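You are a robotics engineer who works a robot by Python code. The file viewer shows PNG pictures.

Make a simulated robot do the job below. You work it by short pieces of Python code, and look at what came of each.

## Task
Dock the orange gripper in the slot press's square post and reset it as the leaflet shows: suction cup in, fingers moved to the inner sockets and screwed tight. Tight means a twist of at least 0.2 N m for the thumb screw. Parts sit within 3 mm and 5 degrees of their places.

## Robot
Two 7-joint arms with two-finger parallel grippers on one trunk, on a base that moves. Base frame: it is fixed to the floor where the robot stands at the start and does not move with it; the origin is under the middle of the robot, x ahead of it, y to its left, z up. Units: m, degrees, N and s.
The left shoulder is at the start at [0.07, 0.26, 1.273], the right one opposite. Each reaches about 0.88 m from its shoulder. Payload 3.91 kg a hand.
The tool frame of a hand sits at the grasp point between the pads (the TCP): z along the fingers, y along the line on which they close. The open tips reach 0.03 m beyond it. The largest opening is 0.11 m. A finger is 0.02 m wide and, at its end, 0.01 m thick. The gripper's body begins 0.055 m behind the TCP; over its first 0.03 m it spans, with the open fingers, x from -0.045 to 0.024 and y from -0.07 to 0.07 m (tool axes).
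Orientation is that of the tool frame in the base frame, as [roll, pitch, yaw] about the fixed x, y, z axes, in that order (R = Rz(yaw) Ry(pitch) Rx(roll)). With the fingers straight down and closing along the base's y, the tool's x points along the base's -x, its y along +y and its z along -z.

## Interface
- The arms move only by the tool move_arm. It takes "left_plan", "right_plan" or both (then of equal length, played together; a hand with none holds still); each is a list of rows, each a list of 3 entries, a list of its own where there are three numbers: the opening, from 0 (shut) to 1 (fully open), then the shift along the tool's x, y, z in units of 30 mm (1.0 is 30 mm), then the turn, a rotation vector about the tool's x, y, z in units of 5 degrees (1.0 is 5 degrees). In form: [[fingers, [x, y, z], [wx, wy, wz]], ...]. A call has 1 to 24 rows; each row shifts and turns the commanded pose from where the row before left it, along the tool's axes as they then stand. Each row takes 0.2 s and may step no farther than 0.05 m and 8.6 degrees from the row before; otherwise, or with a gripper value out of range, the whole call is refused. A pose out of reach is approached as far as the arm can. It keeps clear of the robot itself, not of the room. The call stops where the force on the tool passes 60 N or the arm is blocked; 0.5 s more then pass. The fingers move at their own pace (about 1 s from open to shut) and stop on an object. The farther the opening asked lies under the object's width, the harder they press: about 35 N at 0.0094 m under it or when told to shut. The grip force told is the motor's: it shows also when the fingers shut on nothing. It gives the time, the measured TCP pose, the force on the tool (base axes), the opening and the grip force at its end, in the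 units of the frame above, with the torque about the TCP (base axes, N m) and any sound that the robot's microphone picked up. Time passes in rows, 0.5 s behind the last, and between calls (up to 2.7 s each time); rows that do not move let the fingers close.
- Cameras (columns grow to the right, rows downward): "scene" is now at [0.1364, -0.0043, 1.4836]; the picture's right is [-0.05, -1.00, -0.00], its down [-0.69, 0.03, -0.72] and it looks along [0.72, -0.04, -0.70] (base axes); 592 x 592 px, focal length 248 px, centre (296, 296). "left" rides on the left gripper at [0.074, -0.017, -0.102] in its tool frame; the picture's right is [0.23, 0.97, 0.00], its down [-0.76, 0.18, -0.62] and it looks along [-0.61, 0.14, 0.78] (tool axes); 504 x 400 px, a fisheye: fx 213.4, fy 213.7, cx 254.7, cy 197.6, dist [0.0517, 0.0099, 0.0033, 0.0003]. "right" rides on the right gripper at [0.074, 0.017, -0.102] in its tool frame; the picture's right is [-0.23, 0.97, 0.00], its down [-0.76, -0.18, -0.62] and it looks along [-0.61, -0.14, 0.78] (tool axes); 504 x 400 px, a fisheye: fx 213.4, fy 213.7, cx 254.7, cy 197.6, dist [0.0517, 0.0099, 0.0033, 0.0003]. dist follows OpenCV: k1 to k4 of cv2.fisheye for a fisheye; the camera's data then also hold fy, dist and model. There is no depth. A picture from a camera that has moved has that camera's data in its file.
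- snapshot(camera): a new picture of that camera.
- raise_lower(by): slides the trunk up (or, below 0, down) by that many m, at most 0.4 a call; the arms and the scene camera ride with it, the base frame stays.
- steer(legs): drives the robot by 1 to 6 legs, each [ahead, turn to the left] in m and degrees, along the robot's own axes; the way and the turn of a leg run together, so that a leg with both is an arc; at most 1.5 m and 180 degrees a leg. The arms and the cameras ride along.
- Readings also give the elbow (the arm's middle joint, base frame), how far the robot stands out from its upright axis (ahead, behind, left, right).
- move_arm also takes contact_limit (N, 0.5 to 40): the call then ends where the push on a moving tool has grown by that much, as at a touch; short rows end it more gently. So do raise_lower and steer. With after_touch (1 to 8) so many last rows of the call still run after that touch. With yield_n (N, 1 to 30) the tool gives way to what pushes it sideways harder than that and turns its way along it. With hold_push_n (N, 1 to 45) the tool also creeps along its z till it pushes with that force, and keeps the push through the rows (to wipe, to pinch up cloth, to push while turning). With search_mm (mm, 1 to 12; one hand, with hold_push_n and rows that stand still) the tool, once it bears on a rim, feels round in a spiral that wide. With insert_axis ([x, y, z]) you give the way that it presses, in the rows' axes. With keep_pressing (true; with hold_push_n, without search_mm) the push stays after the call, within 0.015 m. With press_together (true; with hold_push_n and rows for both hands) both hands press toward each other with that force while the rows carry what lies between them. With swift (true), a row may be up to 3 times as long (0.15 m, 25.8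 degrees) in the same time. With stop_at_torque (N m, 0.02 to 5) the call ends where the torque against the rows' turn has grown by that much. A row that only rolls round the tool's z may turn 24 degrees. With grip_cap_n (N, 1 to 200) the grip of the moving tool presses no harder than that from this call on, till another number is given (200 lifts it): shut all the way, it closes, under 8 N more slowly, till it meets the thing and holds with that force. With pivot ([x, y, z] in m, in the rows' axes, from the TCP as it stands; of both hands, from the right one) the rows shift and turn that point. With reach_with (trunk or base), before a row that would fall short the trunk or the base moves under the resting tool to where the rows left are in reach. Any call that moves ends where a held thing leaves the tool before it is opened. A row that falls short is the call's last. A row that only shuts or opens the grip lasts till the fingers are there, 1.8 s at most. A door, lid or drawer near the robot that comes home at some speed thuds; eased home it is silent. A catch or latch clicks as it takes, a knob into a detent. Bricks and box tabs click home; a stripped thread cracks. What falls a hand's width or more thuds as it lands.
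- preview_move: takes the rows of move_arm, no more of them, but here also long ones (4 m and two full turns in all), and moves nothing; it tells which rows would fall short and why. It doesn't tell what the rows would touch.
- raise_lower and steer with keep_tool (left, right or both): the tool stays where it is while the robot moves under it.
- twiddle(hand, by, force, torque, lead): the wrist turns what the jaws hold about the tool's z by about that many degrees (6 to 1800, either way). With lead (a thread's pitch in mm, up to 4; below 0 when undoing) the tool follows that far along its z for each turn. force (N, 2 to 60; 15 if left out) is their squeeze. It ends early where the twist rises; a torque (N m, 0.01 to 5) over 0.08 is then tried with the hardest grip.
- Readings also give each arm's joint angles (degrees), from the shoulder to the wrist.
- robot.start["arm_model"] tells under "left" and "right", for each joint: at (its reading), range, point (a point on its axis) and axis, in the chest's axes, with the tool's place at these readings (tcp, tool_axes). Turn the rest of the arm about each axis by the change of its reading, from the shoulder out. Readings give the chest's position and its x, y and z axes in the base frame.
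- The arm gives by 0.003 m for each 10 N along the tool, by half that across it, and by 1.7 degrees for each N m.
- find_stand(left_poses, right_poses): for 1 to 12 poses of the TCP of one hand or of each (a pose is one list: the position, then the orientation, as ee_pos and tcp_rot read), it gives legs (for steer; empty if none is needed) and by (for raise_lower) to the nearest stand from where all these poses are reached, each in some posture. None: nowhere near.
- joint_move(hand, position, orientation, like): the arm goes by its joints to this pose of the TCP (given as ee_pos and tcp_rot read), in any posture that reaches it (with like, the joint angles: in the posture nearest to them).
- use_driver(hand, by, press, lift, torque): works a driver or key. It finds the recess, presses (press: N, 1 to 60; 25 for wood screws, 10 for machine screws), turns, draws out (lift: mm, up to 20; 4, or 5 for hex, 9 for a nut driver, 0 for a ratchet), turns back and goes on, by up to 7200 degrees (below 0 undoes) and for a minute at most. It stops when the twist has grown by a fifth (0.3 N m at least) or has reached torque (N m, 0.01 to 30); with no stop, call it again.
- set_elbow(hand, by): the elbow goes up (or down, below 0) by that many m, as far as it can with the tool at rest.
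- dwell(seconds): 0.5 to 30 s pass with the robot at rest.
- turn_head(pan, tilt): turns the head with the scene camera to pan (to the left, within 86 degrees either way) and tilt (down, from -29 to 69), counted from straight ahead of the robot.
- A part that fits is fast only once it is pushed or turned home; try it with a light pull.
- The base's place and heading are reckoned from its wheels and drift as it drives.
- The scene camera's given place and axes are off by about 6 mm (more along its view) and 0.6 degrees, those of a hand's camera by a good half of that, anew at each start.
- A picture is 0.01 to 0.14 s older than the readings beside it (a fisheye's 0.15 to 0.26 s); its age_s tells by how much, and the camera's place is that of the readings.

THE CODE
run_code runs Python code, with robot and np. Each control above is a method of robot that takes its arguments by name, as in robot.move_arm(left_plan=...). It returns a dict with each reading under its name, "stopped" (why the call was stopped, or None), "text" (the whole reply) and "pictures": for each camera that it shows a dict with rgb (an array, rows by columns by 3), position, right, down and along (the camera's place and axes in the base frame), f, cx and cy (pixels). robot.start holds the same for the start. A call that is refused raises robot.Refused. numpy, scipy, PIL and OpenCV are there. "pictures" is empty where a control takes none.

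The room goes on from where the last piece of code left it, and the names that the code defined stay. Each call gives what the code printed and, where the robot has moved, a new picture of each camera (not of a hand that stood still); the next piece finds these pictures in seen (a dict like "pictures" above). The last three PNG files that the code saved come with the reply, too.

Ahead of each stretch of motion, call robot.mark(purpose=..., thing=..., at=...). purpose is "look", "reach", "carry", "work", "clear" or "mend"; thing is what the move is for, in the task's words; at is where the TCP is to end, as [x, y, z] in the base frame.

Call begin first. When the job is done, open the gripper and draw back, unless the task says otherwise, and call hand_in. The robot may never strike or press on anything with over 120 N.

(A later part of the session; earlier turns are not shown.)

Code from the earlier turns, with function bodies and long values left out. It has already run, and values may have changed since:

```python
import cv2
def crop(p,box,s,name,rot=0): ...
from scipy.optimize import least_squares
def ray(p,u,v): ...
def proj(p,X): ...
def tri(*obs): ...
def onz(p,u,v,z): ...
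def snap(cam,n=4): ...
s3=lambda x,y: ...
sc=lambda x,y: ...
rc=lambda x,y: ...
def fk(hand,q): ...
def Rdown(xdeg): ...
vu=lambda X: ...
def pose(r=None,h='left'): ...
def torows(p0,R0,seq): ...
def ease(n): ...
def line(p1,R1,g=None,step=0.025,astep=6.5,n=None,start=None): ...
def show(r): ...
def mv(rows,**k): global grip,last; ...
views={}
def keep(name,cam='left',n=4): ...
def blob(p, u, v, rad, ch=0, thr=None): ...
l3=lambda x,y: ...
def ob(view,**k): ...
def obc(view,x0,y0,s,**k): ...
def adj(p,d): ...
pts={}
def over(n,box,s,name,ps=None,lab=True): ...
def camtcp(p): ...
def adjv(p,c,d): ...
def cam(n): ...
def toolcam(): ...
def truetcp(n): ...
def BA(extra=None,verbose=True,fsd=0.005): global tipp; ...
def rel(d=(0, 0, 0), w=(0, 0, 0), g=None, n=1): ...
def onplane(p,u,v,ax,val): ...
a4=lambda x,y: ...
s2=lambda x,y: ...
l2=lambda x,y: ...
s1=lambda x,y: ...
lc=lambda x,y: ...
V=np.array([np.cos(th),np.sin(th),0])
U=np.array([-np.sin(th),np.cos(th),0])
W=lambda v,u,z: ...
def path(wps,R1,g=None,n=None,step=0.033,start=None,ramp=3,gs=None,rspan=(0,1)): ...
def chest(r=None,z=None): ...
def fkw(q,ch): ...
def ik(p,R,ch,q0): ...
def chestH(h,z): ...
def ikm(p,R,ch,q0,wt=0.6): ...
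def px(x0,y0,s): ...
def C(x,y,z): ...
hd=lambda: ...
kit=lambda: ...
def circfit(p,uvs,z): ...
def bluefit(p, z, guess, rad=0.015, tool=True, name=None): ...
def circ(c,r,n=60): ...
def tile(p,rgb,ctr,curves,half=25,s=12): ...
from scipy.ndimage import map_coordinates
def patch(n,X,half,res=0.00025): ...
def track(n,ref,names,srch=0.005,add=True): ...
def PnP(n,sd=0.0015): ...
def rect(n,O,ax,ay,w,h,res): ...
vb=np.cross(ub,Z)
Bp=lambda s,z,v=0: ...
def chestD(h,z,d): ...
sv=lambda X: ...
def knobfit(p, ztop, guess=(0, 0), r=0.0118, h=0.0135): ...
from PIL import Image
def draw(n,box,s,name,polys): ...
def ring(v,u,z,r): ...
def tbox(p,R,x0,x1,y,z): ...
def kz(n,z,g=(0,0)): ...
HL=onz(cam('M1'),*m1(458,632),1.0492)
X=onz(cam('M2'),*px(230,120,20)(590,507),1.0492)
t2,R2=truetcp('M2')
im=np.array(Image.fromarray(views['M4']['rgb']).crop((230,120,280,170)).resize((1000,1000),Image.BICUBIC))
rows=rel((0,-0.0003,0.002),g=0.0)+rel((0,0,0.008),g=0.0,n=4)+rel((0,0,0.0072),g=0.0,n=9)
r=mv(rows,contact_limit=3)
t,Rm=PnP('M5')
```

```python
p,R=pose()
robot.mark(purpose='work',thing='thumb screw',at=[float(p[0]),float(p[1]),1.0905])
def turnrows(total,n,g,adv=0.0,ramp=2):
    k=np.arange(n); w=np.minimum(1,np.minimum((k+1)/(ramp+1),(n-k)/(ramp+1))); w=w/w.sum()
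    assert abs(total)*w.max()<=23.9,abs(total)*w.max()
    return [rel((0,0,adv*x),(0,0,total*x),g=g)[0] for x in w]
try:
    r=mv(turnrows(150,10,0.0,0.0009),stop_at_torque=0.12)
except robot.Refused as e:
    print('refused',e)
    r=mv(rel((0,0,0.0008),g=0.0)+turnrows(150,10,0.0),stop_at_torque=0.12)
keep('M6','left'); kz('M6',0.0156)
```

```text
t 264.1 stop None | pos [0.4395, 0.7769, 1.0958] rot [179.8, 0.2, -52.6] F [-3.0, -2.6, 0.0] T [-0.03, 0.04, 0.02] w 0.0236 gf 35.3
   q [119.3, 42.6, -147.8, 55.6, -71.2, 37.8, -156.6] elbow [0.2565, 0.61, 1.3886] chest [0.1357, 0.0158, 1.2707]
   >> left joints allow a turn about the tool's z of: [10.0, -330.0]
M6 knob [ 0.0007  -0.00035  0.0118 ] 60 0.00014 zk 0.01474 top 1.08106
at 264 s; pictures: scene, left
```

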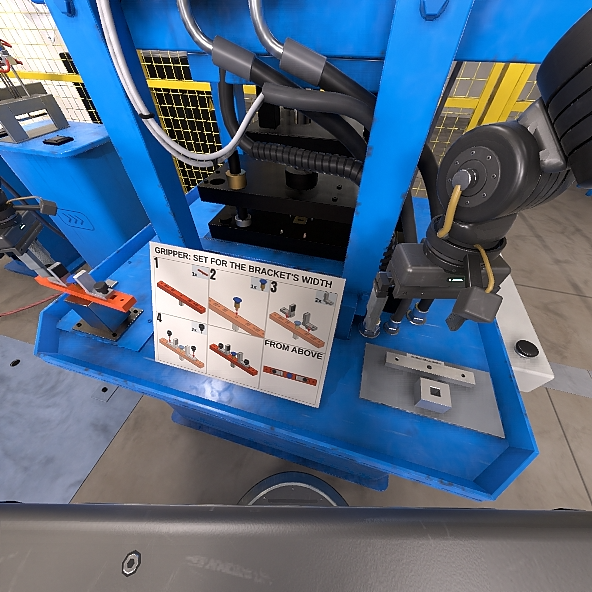

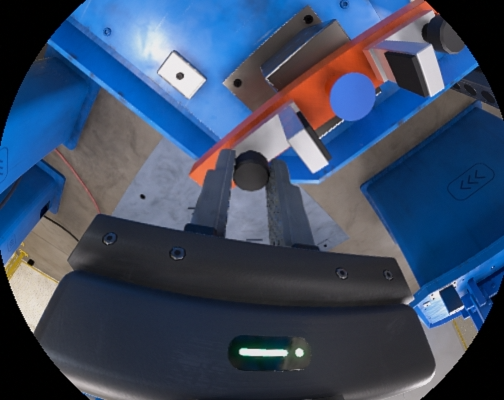

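```python
turned=150
def back(a=300,n=15,cap=None):
    rows=rel(g=0.275)+turnrows(-a,n,0.275)+rel(g=0.0)
    return mv(rows,**({'grip_cap_n':cap} if cap else {}))
pv=robot.preview_move(left_plan=rel(g=0.275)+turnrows(-300,15,0.275)); print(pv['text'])
if 'every row' in pv['text']:
    r=back(cap=15)
    keep('M7','left'); x,z=kz('M7',0.0156)
    if not r['stopped'] and abs(x[0]-0.0008)<0.002:
        r=mv(turnrows(300,15,0.0,0.00083),stop_at_torque=0.12); turned+=300
        keep('M8','left'); kz('M8',0.0156)
    Image.fromarray(views['M7']['rgb']).save('a.png')
```

```text
every row is in reach
t 268.8 stop None | pos [0.4389, 0.7771, 1.095] rot [179.7, -0.2, -112.8] F [-1.3, 1.3, 0.4] T [0.01, 0.02, 0.0] w 0.0241 gf 13.5
   q [113.7, 44.4, -132.6, 48.4, -82.6, 29.1, 134.5] elbow [0.2608, 0.6155, 1.3641] chest [0.1365, 0.0157, 1.2704]
   >> left joints allow a turn about the tool's z of: [310.0, -30.0]
M7 knob [ 0.00255 -0.00039  0.01178] 59 0.00013 zk 0.01454 top 1.08046
t 272.2 stop None | pos [0.4369, 0.7766, 1.0944] rot [179.7, 0.3, -52.9] F [-5.6, 0.2, 1.1] T [0.06, 0.09, 0.03] w 0.0241 gf 13.5
   q [119.2, 42.6, -148.0, 55.6, -71.1, 37.9, -156.7] elbow [0.2556, 0.6097, 1.3906] chest [0.1346, 0.0156, 1.2704]
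   >> left joints allow a turn about the tool's z of: [10.0, -330.0]
M8 knob [ 0.00237 -0.00029  0.01181] 60 0.00013 zk 0.0141 top 1.0803
at 272 s; pictures: scene, a.png
```

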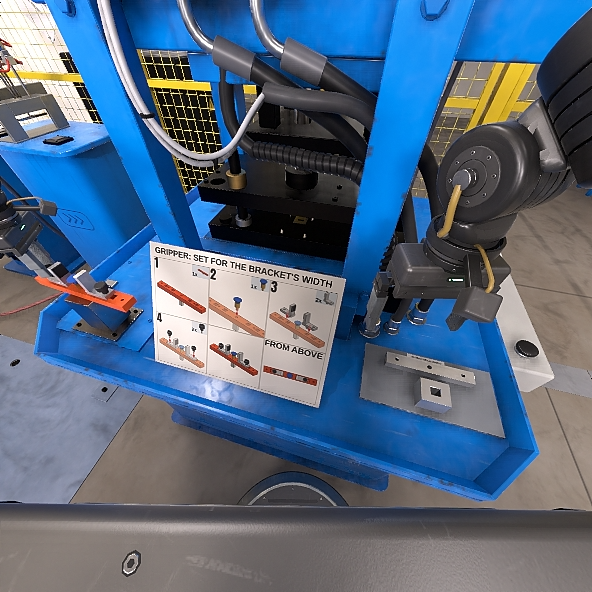

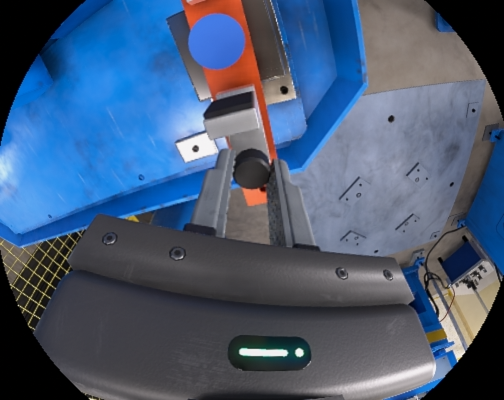

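```python
def back(d=(0,0,0),a=300,n=15,cap=None):
    tr=turnrows(-a,n,0.275); tr[0][1]=(np.array(d,float)/0.03).tolist()
    return mv(rel(g=0.275)+tr+rel(g=0.0),**({'grip_cap_n':cap} if cap else {}))
p,R=pose(); d=R.T@np.array([-0.0008,-0.0011,0]); d[2]=0
for i in range(3):
    r=back(d)
    keep(f'N{i}','left'); x,z=kz(f'N{i}',0.0156)
    x=knobfit(views[f'N{i}'],0.0145,guess=x[:2])[0]; off=x[0]-0.0008; print('off',off)
    if r['stopped'] or abs(off)>0.0025: break
    r=mv(turnrows(300,15,0.0,0.00083),stop_at_torque=0.12,pivot=[float(off*0.6),0,0]); turned+=300
    d=(off*0.6,0,0)
    if r['stopped']: break
keep('N5','left'); kz('N5',0.0156); print(turned)
Image.fromarray(views['N5']['rgb']).resize((1008,800),Image.LANCZOS).save('a.png')
```

```text
t 277.1 stop None | pos [0.4394, 0.7757, 1.0963] rot [179.8, -0.4, -112.6] F [-2.7, -0.8, 0.1] T [0.01, 0.02, 0.03] w 0.024 gf 12.6
   q [113.5, 44.8, -131.3, 48.7, -83.2, 28.2, 134.7] elbow [0.254, 0.6166, 1.3629] chest [0.1354, 0.0155, 1.2688]
   >> left joints allow a turn about the tool's z of: [310.0, -30.0]
N0 knob [ 0.00079 -0.00022  0.01178] 60 0.00015 zk 0.01417 top 1.08213
off -0.0002957461002040918
t 280.5 stop None | pos [0.4389, 0.7748, 1.0932] rot [179.9, -0.1, -53.1] F [-2.4, 0.5, 1.5] T [0.06, 0.0, -0.02] w 0.024 gf 12.6
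   q [119.6, 43.1, -147.9, 56.7, -70.4, 37.5, -156.1] elbow [0.2538, 0.6075, 1.3913] chest [0.1355, 0.0156, 1.2688]
   >> left joints allow a turn about the tool's z of: [10.0, -330.0]
t 285.3 stop None | pos [0.4389, 0.7752, 1.0928] rot [179.7, -0.3, -112.7] F [-2.6, -0.7, -0.1] T [0.03, -0.02, 0.02] w 0.024 gf 13.0
   q [112.8, 44.9, -130.1, 48.1, -83.8, 27.5, 134.1] elbow [0.257, 0.6186, 1.3601] chest [0.1353, 0.0155, 1.269]
   >> left joints allow a turn about the tool's z of: [310.0, -30.0]
N1 knob [ 0.00109 -0.00021  0.01179] 60 0.00015 zk 0.01357 top 1.07923
off -0.00033569717240410914
t 288.7 stop None | pos [0.4374, 0.7761, 1.0942] rot [179.9, 0.2, -53.0] F [-3.6, -0.9, 0.4] T [0.06, 0.03, 0.03] w 0.024 gf 12.9
   q [119.3, 42.9, -147.8, 56.4, -70.5, 37.4, -156.1] elbow [0.2551, 0.6082, 1.3871] chest [0.1351, 0.0156, 1.2689]
   >> left joints allow a turn about the tool's z of: [10.0, -330.0]
t 293.3 stop None | pos [0.4388, 0.7752, 1.0915] rot [179.9, 0.1, -112.8] F [0.5, 2.0, 1.2] T [0.01, 0.03, -0.02] w 0.0241 gf 12.7
   q [113.2, 45.2, -130.1, 48.9, -83.4, 27.2, 134.6] elbow [0.2536, 0.6167, 1.3608] chest [0.1356, 0.0156, 1.2683]
   >> left joints allow a turn about the tool's z of: [310.0, -30.0]
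N2 knob [ 0.00173 -0.00036  0.01179] 60 0.00014 zk 0.01397 top 1.07753
off 0.0005073860094938911
t 296.7 stop None | pos [0.4386, 0.7756, 1.0917] rot [179.9, 0.0, -53.0] F [-1.4, 1.6, 0.2] T [0.12, 0.01, -0.01] w 0.0239 gf 13.1
   q [119.4, 43.2, -147.8, 56.6, -70.3, 37.4, -156.1] elbow [0.2543, 0.6118, 1.3872] chest [0.1361, 0.015, 1.2693]
   >> left joints allow a turn about the tool's z of: [10.0, -330.0]
N5 knob [ 0.00159 -0.00034  0.01179] 60 0.00013 zk 0.01405 top 1.07765
1350
at 297 s; pictures: scene, a.png
```

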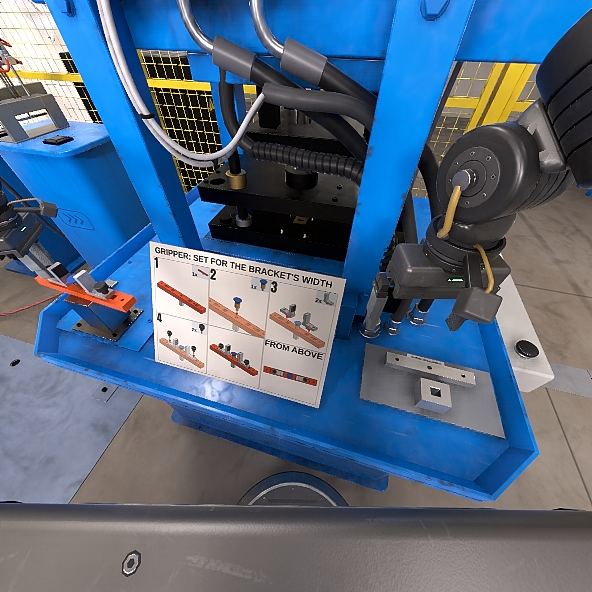

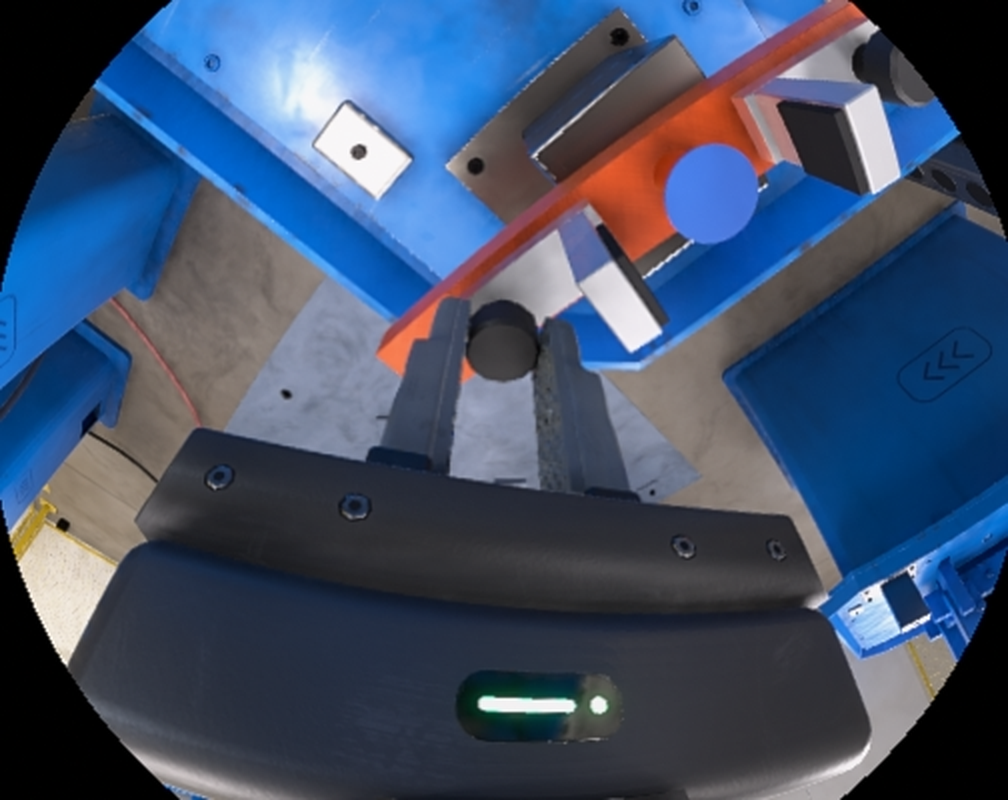

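```python
for i in range(6,8):
    r=back(d)
    keep(f'N{i}','left'); x,z=kz(f'N{i}',0.0145)
    x=knobfit(views[f'N{i}'],0.0142,guess=x[:2])[0]; off=x[0]-0.0009; print('off',off)
    if r['stopped'] or abs(off)>0.0025: break
    r=mv(turnrows(300,20 if i==6 else 24,0.0,0.00083,ramp=1),stop_at_torque=0.12,pivot=[float(off*0.6),0,0]); turned+=300
    d=(off*0.6,0,0)
    if r['stopped']: break
keep('N8','left'); kz('N8',0.0145); print(turned)
Image.fromarray(views['N8']['rgb']).resize((1008,800),Image.LANCZOS).save('a.png')
Image.fromarray((255*(views['N5']['rgb']/255.)**0.6).astype(np.uint8)).crop((390,0,480,80)).resize((900,800),Image.BICUBIC).save('b.png')
```

```text
t 301.4 stop None | pos [0.439, 0.7754, 1.0912] rot [179.8, -0.1, -113.0] F [-1.2, 3.2, 1.0] T [-0.01, 0.01, -0.04] w 0.0238 gf 12.8
   q [113.3, 45.3, -130.9, 49.4, -82.7, 27.7, 134.8] elbow [0.2542, 0.6171, 1.366] chest [0.1366, 0.0151, 1.269]
   >> left joints allow a turn about the tool's z of: [310.0, -30.0]
N6 knob [ 0.00126 -0.00023  0.01179] 60 0.00014 zk 0.0139 top 1.0773
off 9.474308786461922e-05
t 305.8 stop None | pos [0.4379, 0.7763, 1.0909] rot [179.9, 0.2, -53.0] F [-3.0, 1.1, -0.2] T [0.0, -0.01, 0.02] w 0.0238 gf 12.6
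   q [119.3, 43.0, -147.8, 56.7, -70.3, 37.3, -156.1] elbow [0.2541, 0.6118, 1.3855] chest [0.1364, 0.0155, 1.2695]
   >> left joints allow a turn about the tool's z of: [10.0, -330.0]
t 310.7 stop None | pos [0.438, 0.7761, 1.0913] rot [179.8, -0.1, -112.6] F [-1.6, 2.6, 0.9] T [0.03, 0.03, -0.03] w 0.0238 gf 12.8
   q [113.3, 45.2, -131.0, 49.5, -82.7, 27.7, 135.2] elbow [0.2535, 0.6175, 1.3623] chest [0.1366, 0.0151, 1.2689]
   >> left joints allow a turn about the tool's z of: [310.0, -30.0]
N7 knob [ 0.00097 -0.00024  0.01181] 60 0.00014 zk 0.01433 top 1.07697
off 0.000176918230936175
t 314.0 stop stopped in row 14 (left hand): the torque grew by the amount asked; the commanded pose is now the measured one | pos [0.4382, 0.7758, 1.0909] rot [-179.7, 0.3, 86.7] F [-1.8, -1.5, -1.1] T [-0.07, 0.06, -0.05] w 0.0238 gf 12.5
   q [117.7, 43.6, -143.6, 54.7, -74.0, 35.4, -18.9] elbow [0.2557, 0.6095, 1.3805] chest [0.1365, 0.0152, 1.2691]
   >> left joints allow a turn about the tool's z of: [150.0, -190.0]
   >> stopped in row 14 (left hand): the torque grew by the amount asked; the commanded pose is now the measured one
N8 knob [ 0.00175 -0.00038  0.0118 ] 60 0.00014 zk 0.01383 top 1.07707
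1950
at 314 s; pictures: scene, left, a.png, b.png
```

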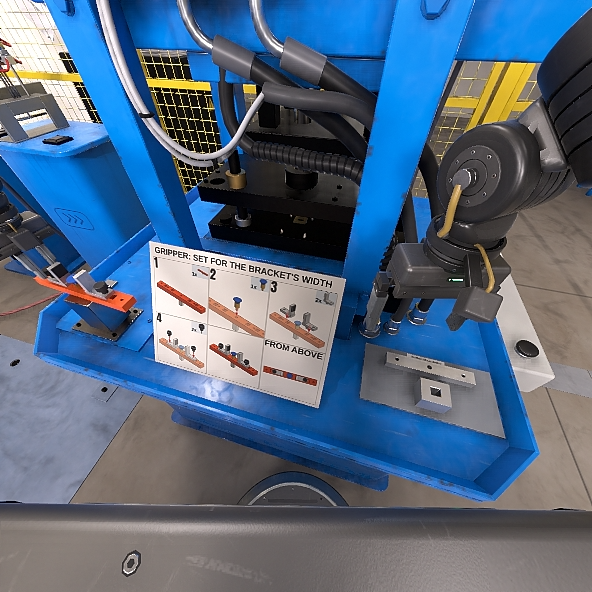

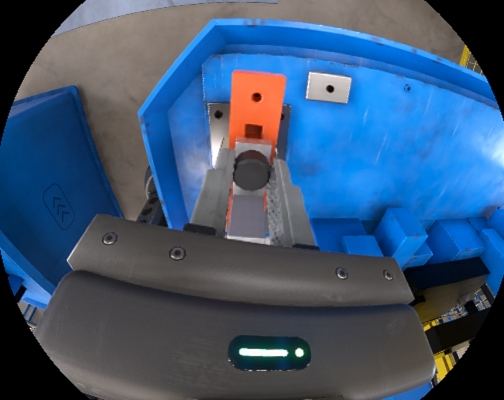

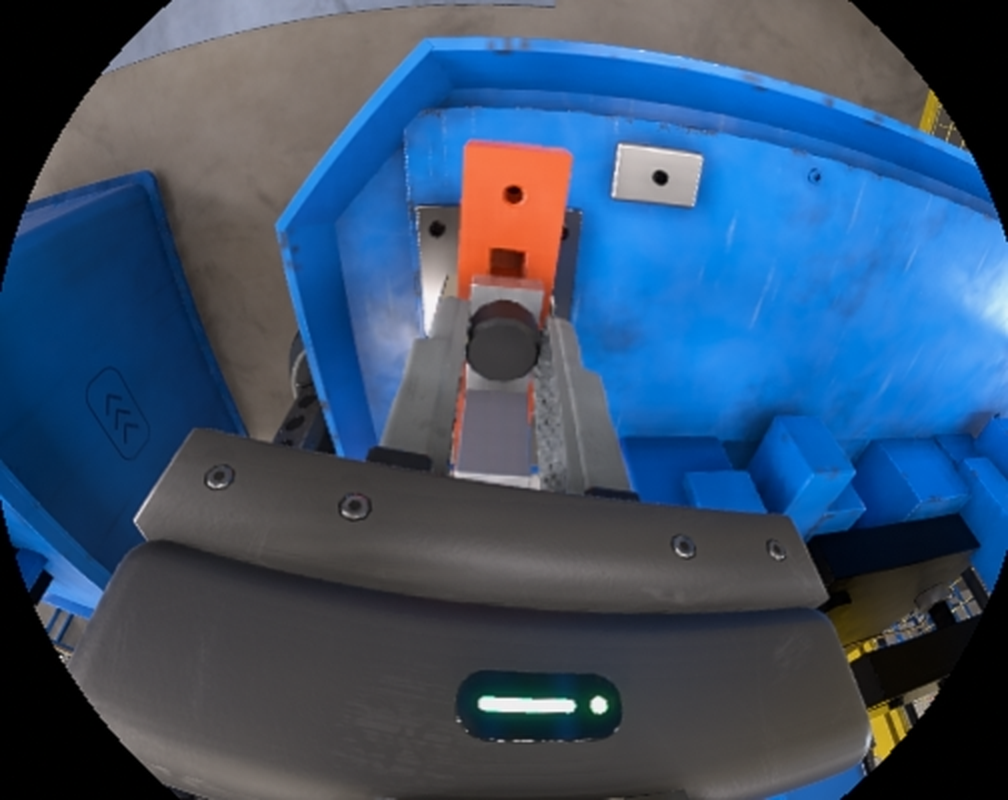

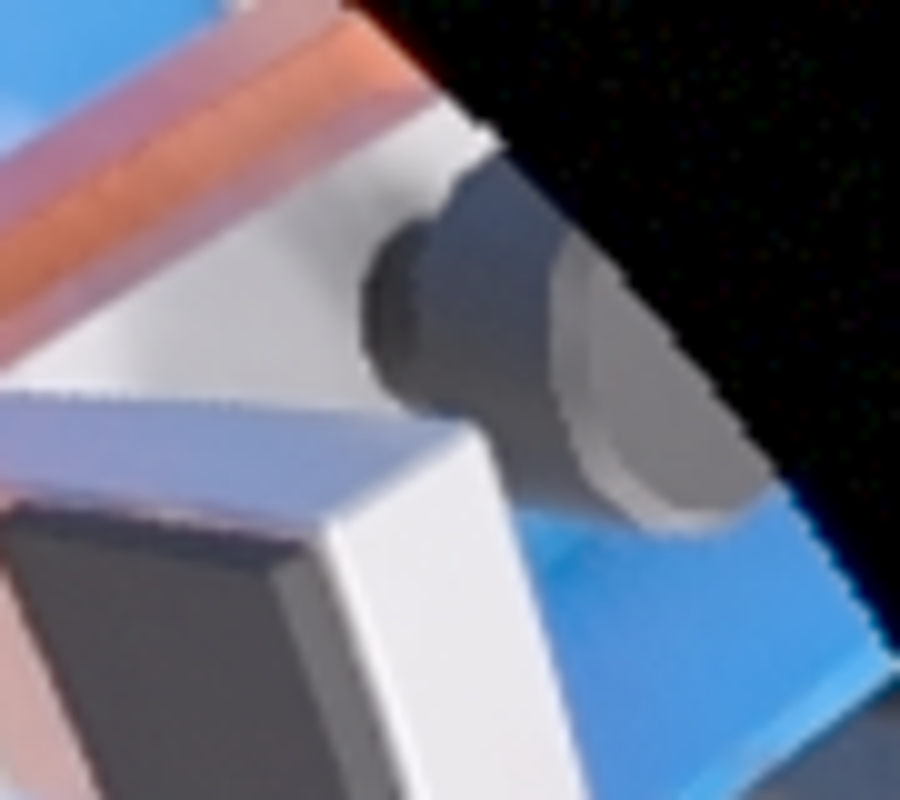

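```python
r=mv(rel(g=0.0,n=2)+rel(w=(0,0,22*0.8),g=0.0,n=22),stop_at_torque=0.3,grip_cap_n=200)
keep('N9','left'); kz('N9',0.0145)
over('N9',(160,20,440,220),4,'a.png',{k:pts[k] for k in ('eN','eF','PhL','tab','sc1','pNL','bNL','fN','fF')})
```

```text
t 321.8 stop stopped in row 24 (left hand): the torque grew by the amount asked; the commanded pose is now the measured one | pos [0.4379, 0.7758, 1.0909] rot [-179.5, 0.4, 70.2] F [-1.8, -1.0, 1.1] T [-0.08, -0.04, -0.1] w 0.0233 gf 33.2
   q [118.0, 43.2, -144.8, 54.6, -73.4, 36.2, -35.3] elbow [0.2549, 0.6126, 1.3804] chest [0.1362, 0.0159, 1.2689]
   >> left joints allow a turn about the tool's z of: [130.0, -210.0]
   >> stopped in row 24 (left hand): the torque grew by the amount asked; the commanded pose is now the measured one
N9 knob [ 0.00166 -0.00038  0.01181] 60 0.00013 zk 0.01375 top 1.07715
at 322 s; pictures: scene, left, a.png
```

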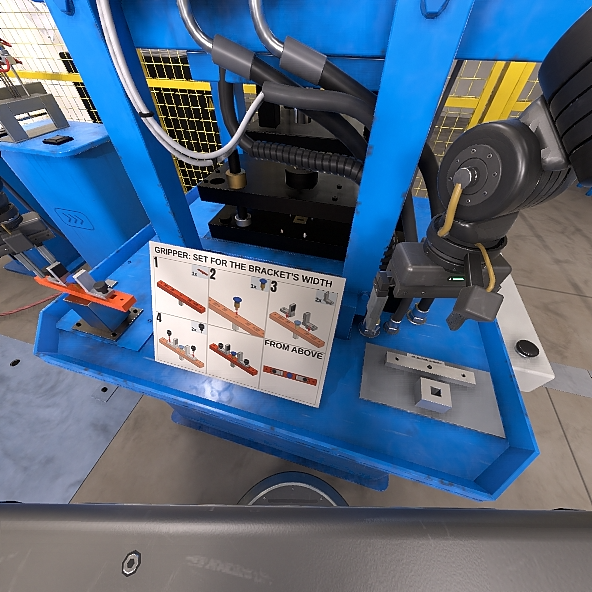

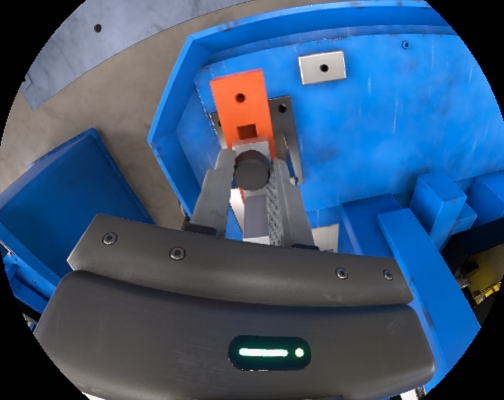

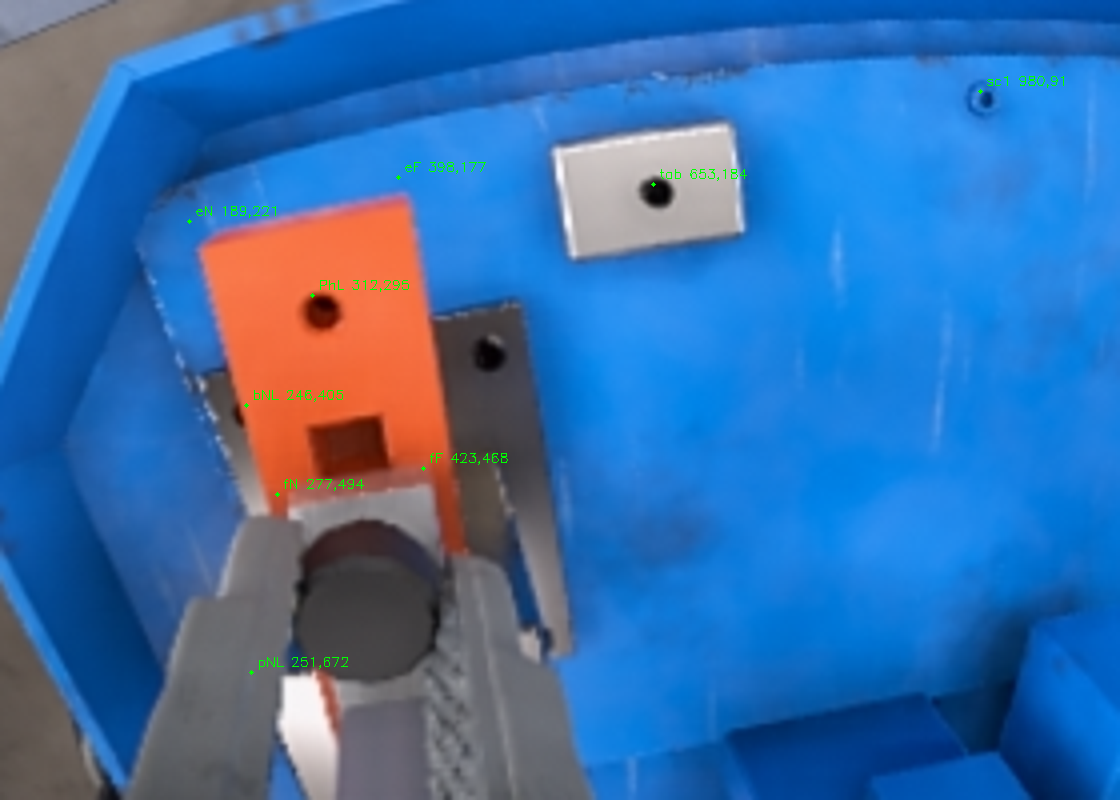

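```python
def rectv(n,z,v0,v1,u0,u1,res=0.00025):
    p=cam(n); vs=np.arange(v1,v0,-res); us=np.arange(u1,u0,-res); UU,VV=np.meshgrid(us,vs)
    X=VV.ravel()[:,None]*V+UU.ravel()[:,None]*U+[0,0,z]; uv=proj(p,X).astype(np.float32)
    return cv2.remap(p['rgb'],uv[:,0].reshape(VV.shape),uv[:,1].reshape(VV.shape),cv2.INTER_CUBIC)
def edge(n,A,B,w=0.003,chan=lambda im:im[...,0].astype(float)-im[...,2],m=40):
    p=cam(n); im=chan(p['rgb']); d=(B-A)/np.linalg.norm(B-A); nr=np.array([d[1],-d[0],0]); ts=np.linspace(0,np.linalg.norm(B-A),m); os_=np.linspace(-w,w,61); E=[]
    for t_ in ts:
        uv=proj(p,A+t_*d+os_[:,None]*nr); pr=map_coordinates(im,[uv[:,1],uv[:,0]],order=3); E.append(os_[np.abs(np.gradient(pr)).argmax()])
    s=least_squares(lambda q:q[0]+q[1]*ts-np.array(E),[0,0],loss='cauchy',f_scale=0.0002)
    return round(np.degrees(np.arctan2(d[1],d[0])-s.x[1]),2), np.median(np.abs(s.fun)).round(5)
a=np.vstack([rectv('S2',1.019,0.48,0.60,0.48,0.78),rectv('N5',1.019,0.48,0.60,0.48,0.78)]); Image.fromarray(a).save('a.png')
b=np.vstack([rectv('M7',1.019,0.48,0.60,0.48,0.78),rectv('N9',1.0392,0.48,0.60,0.48,0.78)]); Image.fromarray(b).save('b.png')
for k in ('pNL','pNR','pFL','pFR','bNL','bNR'): print(k,vu(pts[k]))
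```

```text
pNL [0.50566 0.66184 1.01911]
pNR [0.50474 0.59038 1.01916]
pFL [0.57683 0.66087 1.01909]
pFR [0.57555 0.58962 1.01923]
bNL [0.50114 0.69612 0.91127]
bNR [0.49974 0.58131 0.90914]
at 322 s; pictures: a.png, b.png
```

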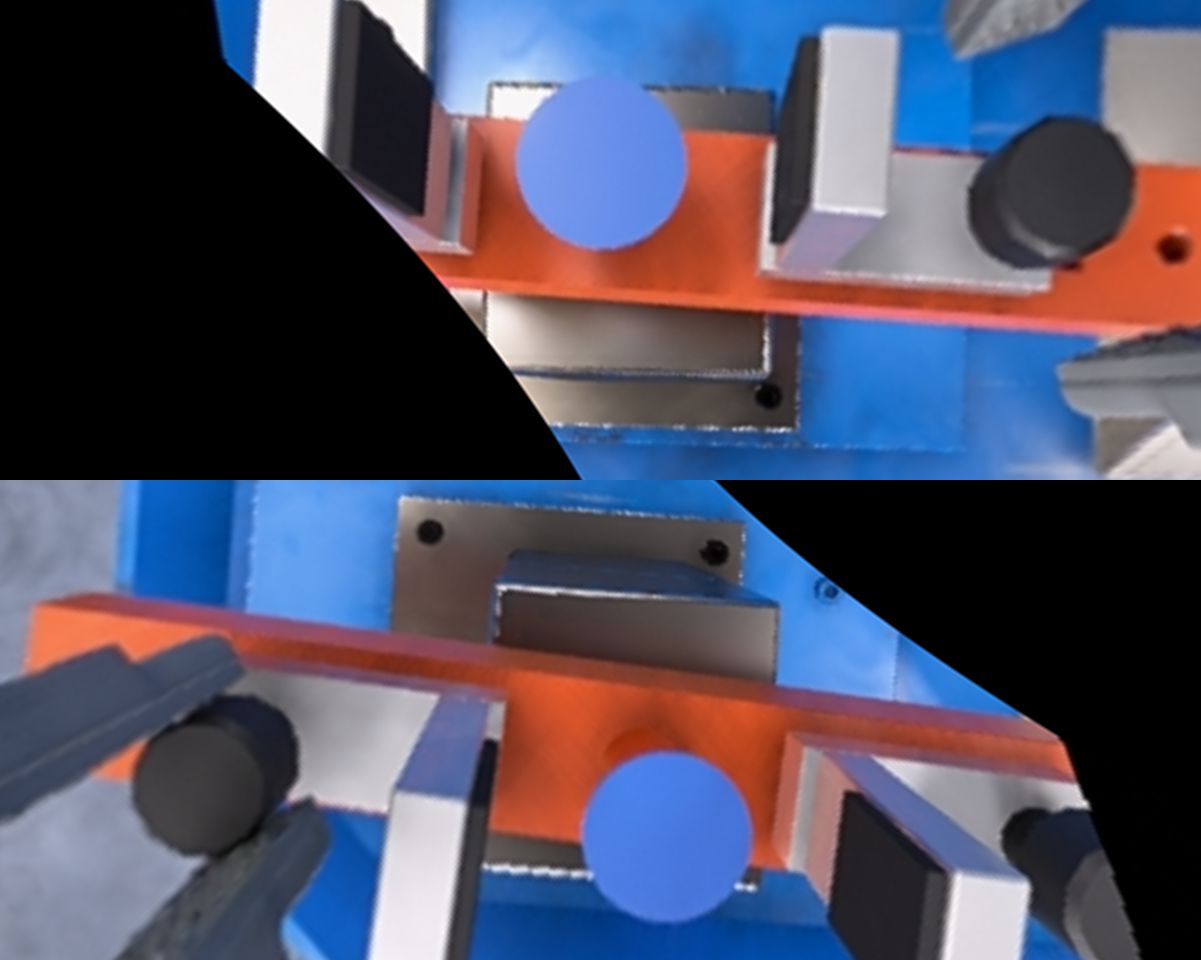

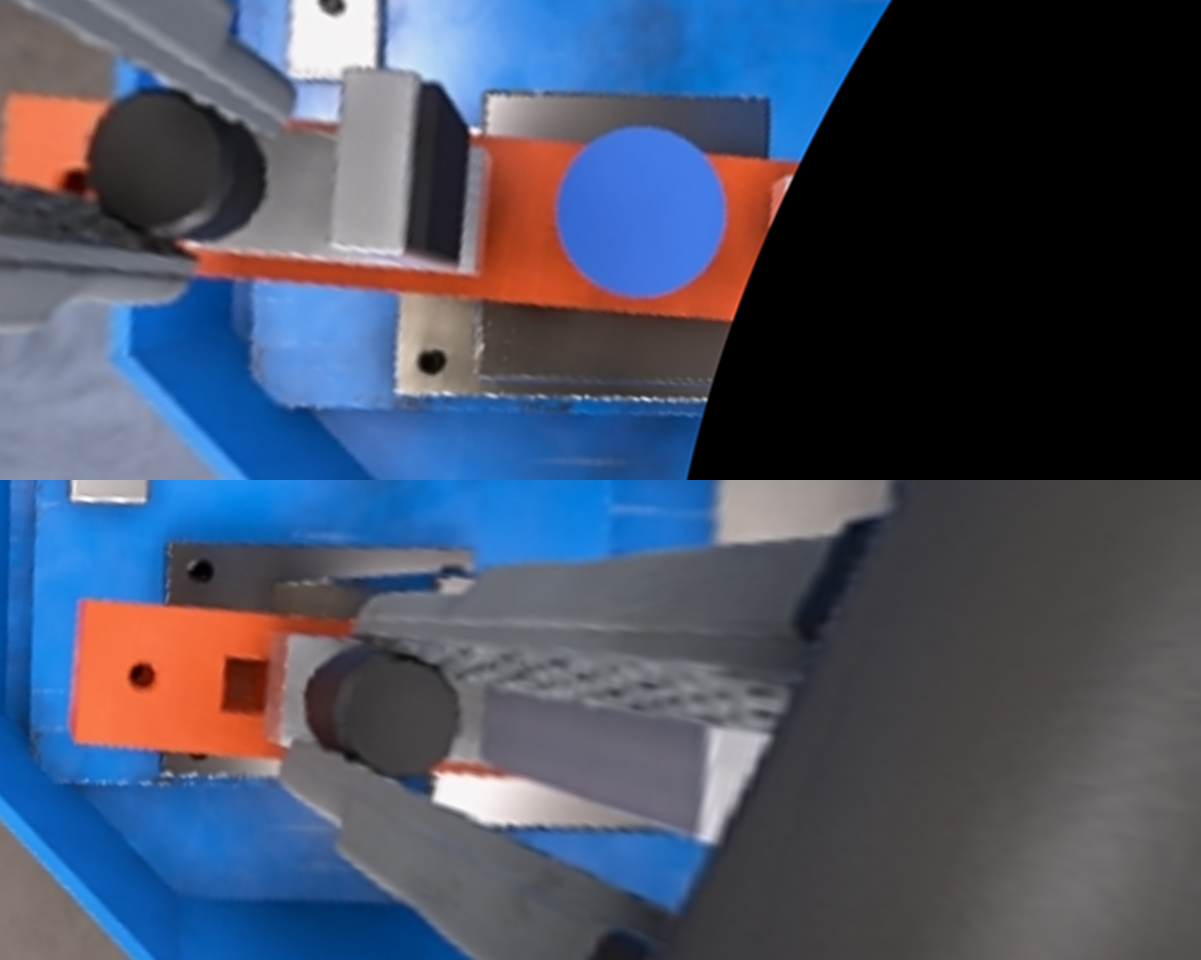

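```python
p,R=pose()
piv=R.T@(-0.0805*np.array([np.cos(np.radians(94.2)),np.sin(np.radians(94.2)),0]))+[0.0007,0,0]; piv[2]=0; print(piv)
robot.mark(purpose='work',thing='orange gripper',at=(p-0.0045*vb).tolist() if vb@V>0 else (p+0.0045*vb).tolist())
r=mv(rel(w=(0,0,-3.2),g=0.0,n=4),pivot=piv.tolist(),stop_at_torque=0.2)
keep('N10','left'); keep('SN10','scene')
b=np.vstack([rectv('N9',1.0392,0.48,0.60,0.56,0.78,0.0002),rectv('N10',1.0392,0.48,0.60,0.56,0.78,0.0002)]); Image.fromarray(b).save('a.png')
Image.fromarray(np.hstack([np.array(Image.fromarray(views[n]['rgb']).crop((200,60,310,200)).resize((660,840),Image.BICUBIC)) for n in ('N9','N10')])).save('b.png')
```

```text
[-0.07284  0.03275  0.     ]
t 323.0 stop None | pos [0.435, 0.7748, 1.0913] rot [-179.7, 0.4, 73.3] F [-0.6, -1.4, -0.6] T [0.08, 0.0, -0.06] w 0.0233 gf 33.3
   q [118.2, 44.1, -143.8, 55.4, -74.2, 35.1, -32.4] elbow [0.2509, 0.6114, 1.3795] chest [0.1364, 0.0157, 1.2688]
   >> left joints allow a turn about the tool's z of: [140.0, -210.0]
at 323 s; pictures: scene, left, a.png, b.png
```

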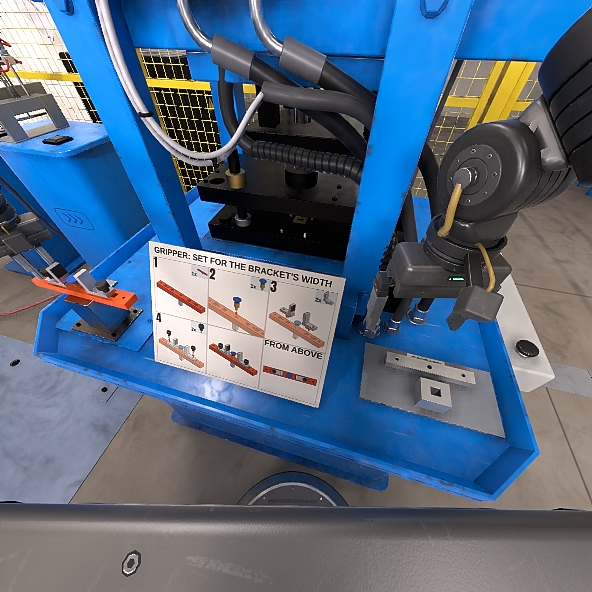

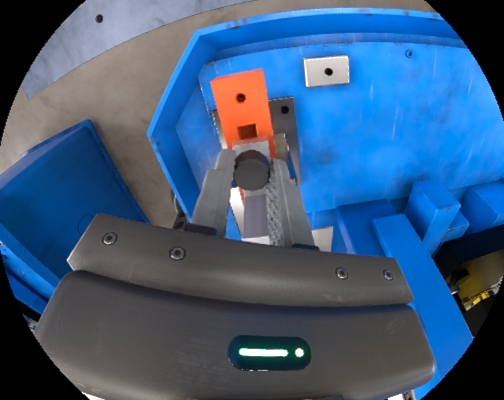

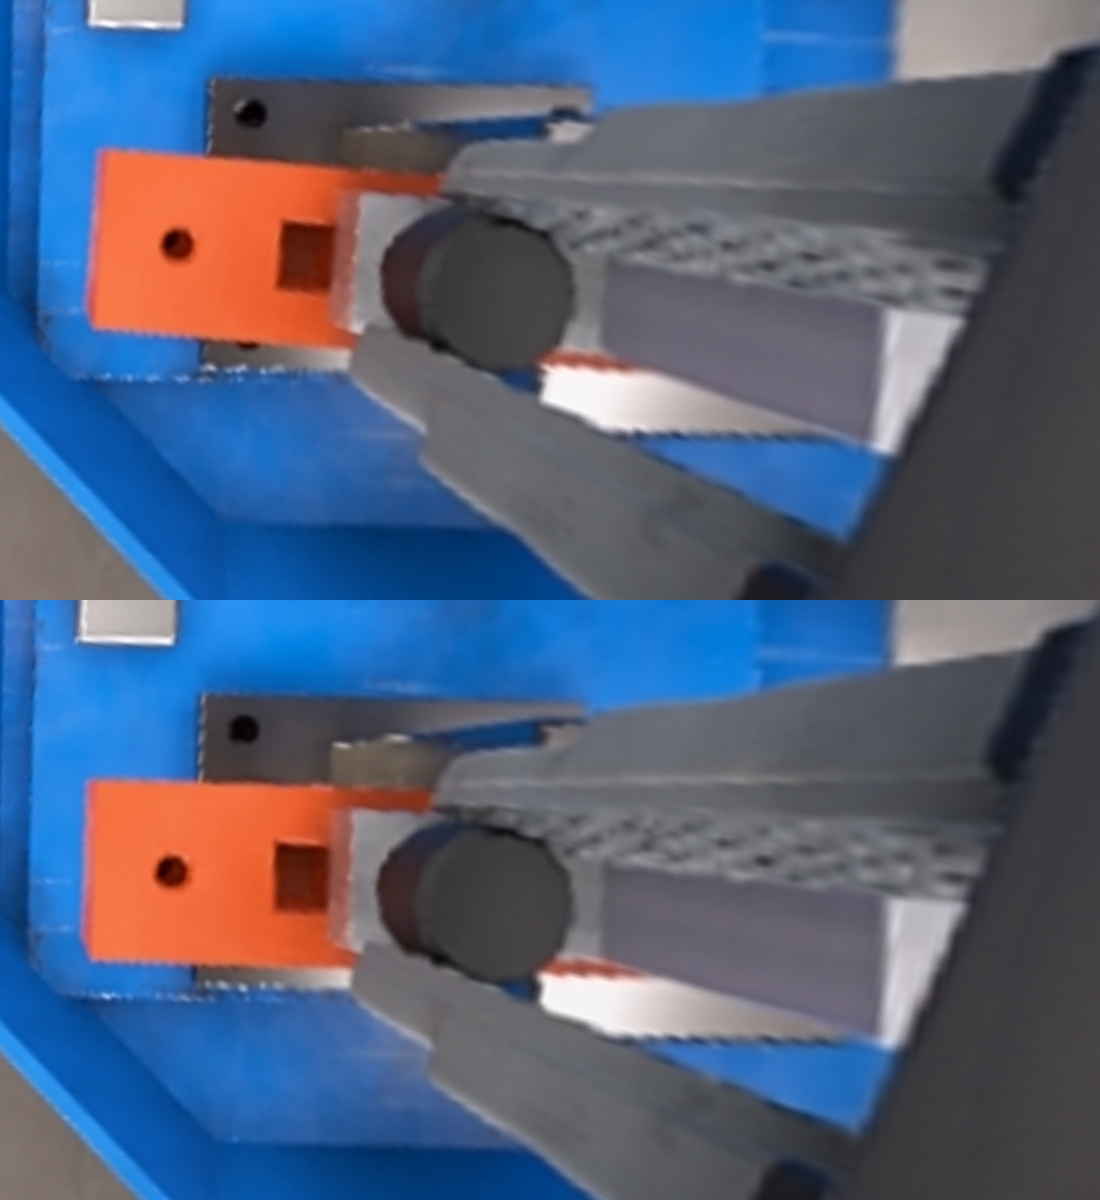

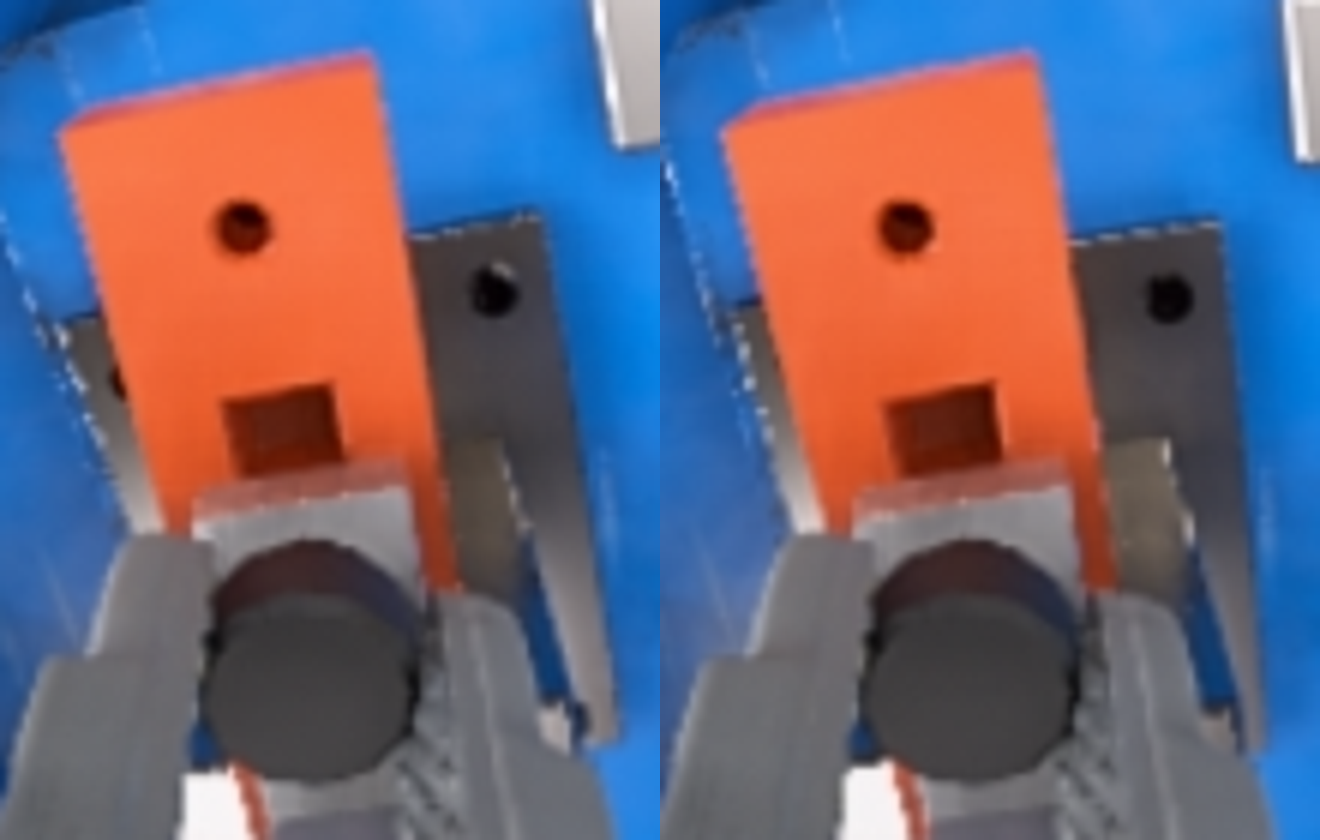

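```python
p,R=pose(); v0,u0,z0=vu(p)
tgt=W(0.42,0.60,1.20)
robot.mark(purpose='clear',thing='orange gripper',at=tgt.tolist())
rows=rel(g=0.35)+path([p+[0,0,0.03],W(v0-0.01,u0-0.006,1.155),tgt],R,step=0.022,gs=lambda x:float(np.clip(0.35+(x-0.28)*1.2,0.35,1.0)))
pv=robot.preview_move(left_plan=rows); print(pv['text'])
r=mv(rows)
keep('Z1','left'); keep('SZ1','scene')
Image.fromarray(views['Z1']['rgb']).resize((1260,1000),Image.LANCZOS).save('a.png')
Image.fromarray(views['SZ1']['rgb']).crop((20,230,150,350)).resize((1040,960),Image.LANCZOS).save('b.png')
Image.fromarray(views['SZ1']['rgb']).crop((145,235,350,415)).resize((1230,1080),Image.LANCZOS).save('c.png')
```

```text
len 0.226 rows 13 max step 0.0226
left hand would fall short: row 9, 10, 11, 12, 14 (row 9: joint 3, 5 at its end (1 is at the shoulder); short by 0.008 m and 0.0 degrees; another posture of the arm reaches the last pose; with reach_with the robot looks for a place from which the rows are in reach)
t 325.9 stop None | pos [0.3789, 0.7151, 1.189] rot [-179.9, 0.3, 73.6] F [0.4, 0.2, 0.5] T [-0.01, 0.02, 0.0] w 0.1009 gf 0.0
   q [141.5, 51.1, -145.4, 80.4, -84.7, 31.0, -23.1] elbow [0.1579, 0.6127, 1.4499] chest [0.1353, 0.0168, 1.2673]
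   >> left hand out of reach, approached as far as the arm can: row 10 (row 10: joint 3, 5 at its end (1 is at the shoulder); short by 0.023 m and 0.0 degrees)
   >> left joints allow a turn about the tool's z of: [150.0, -190.0]
at 326 s; pictures: scene, left, a.png, b.png, c.png
```

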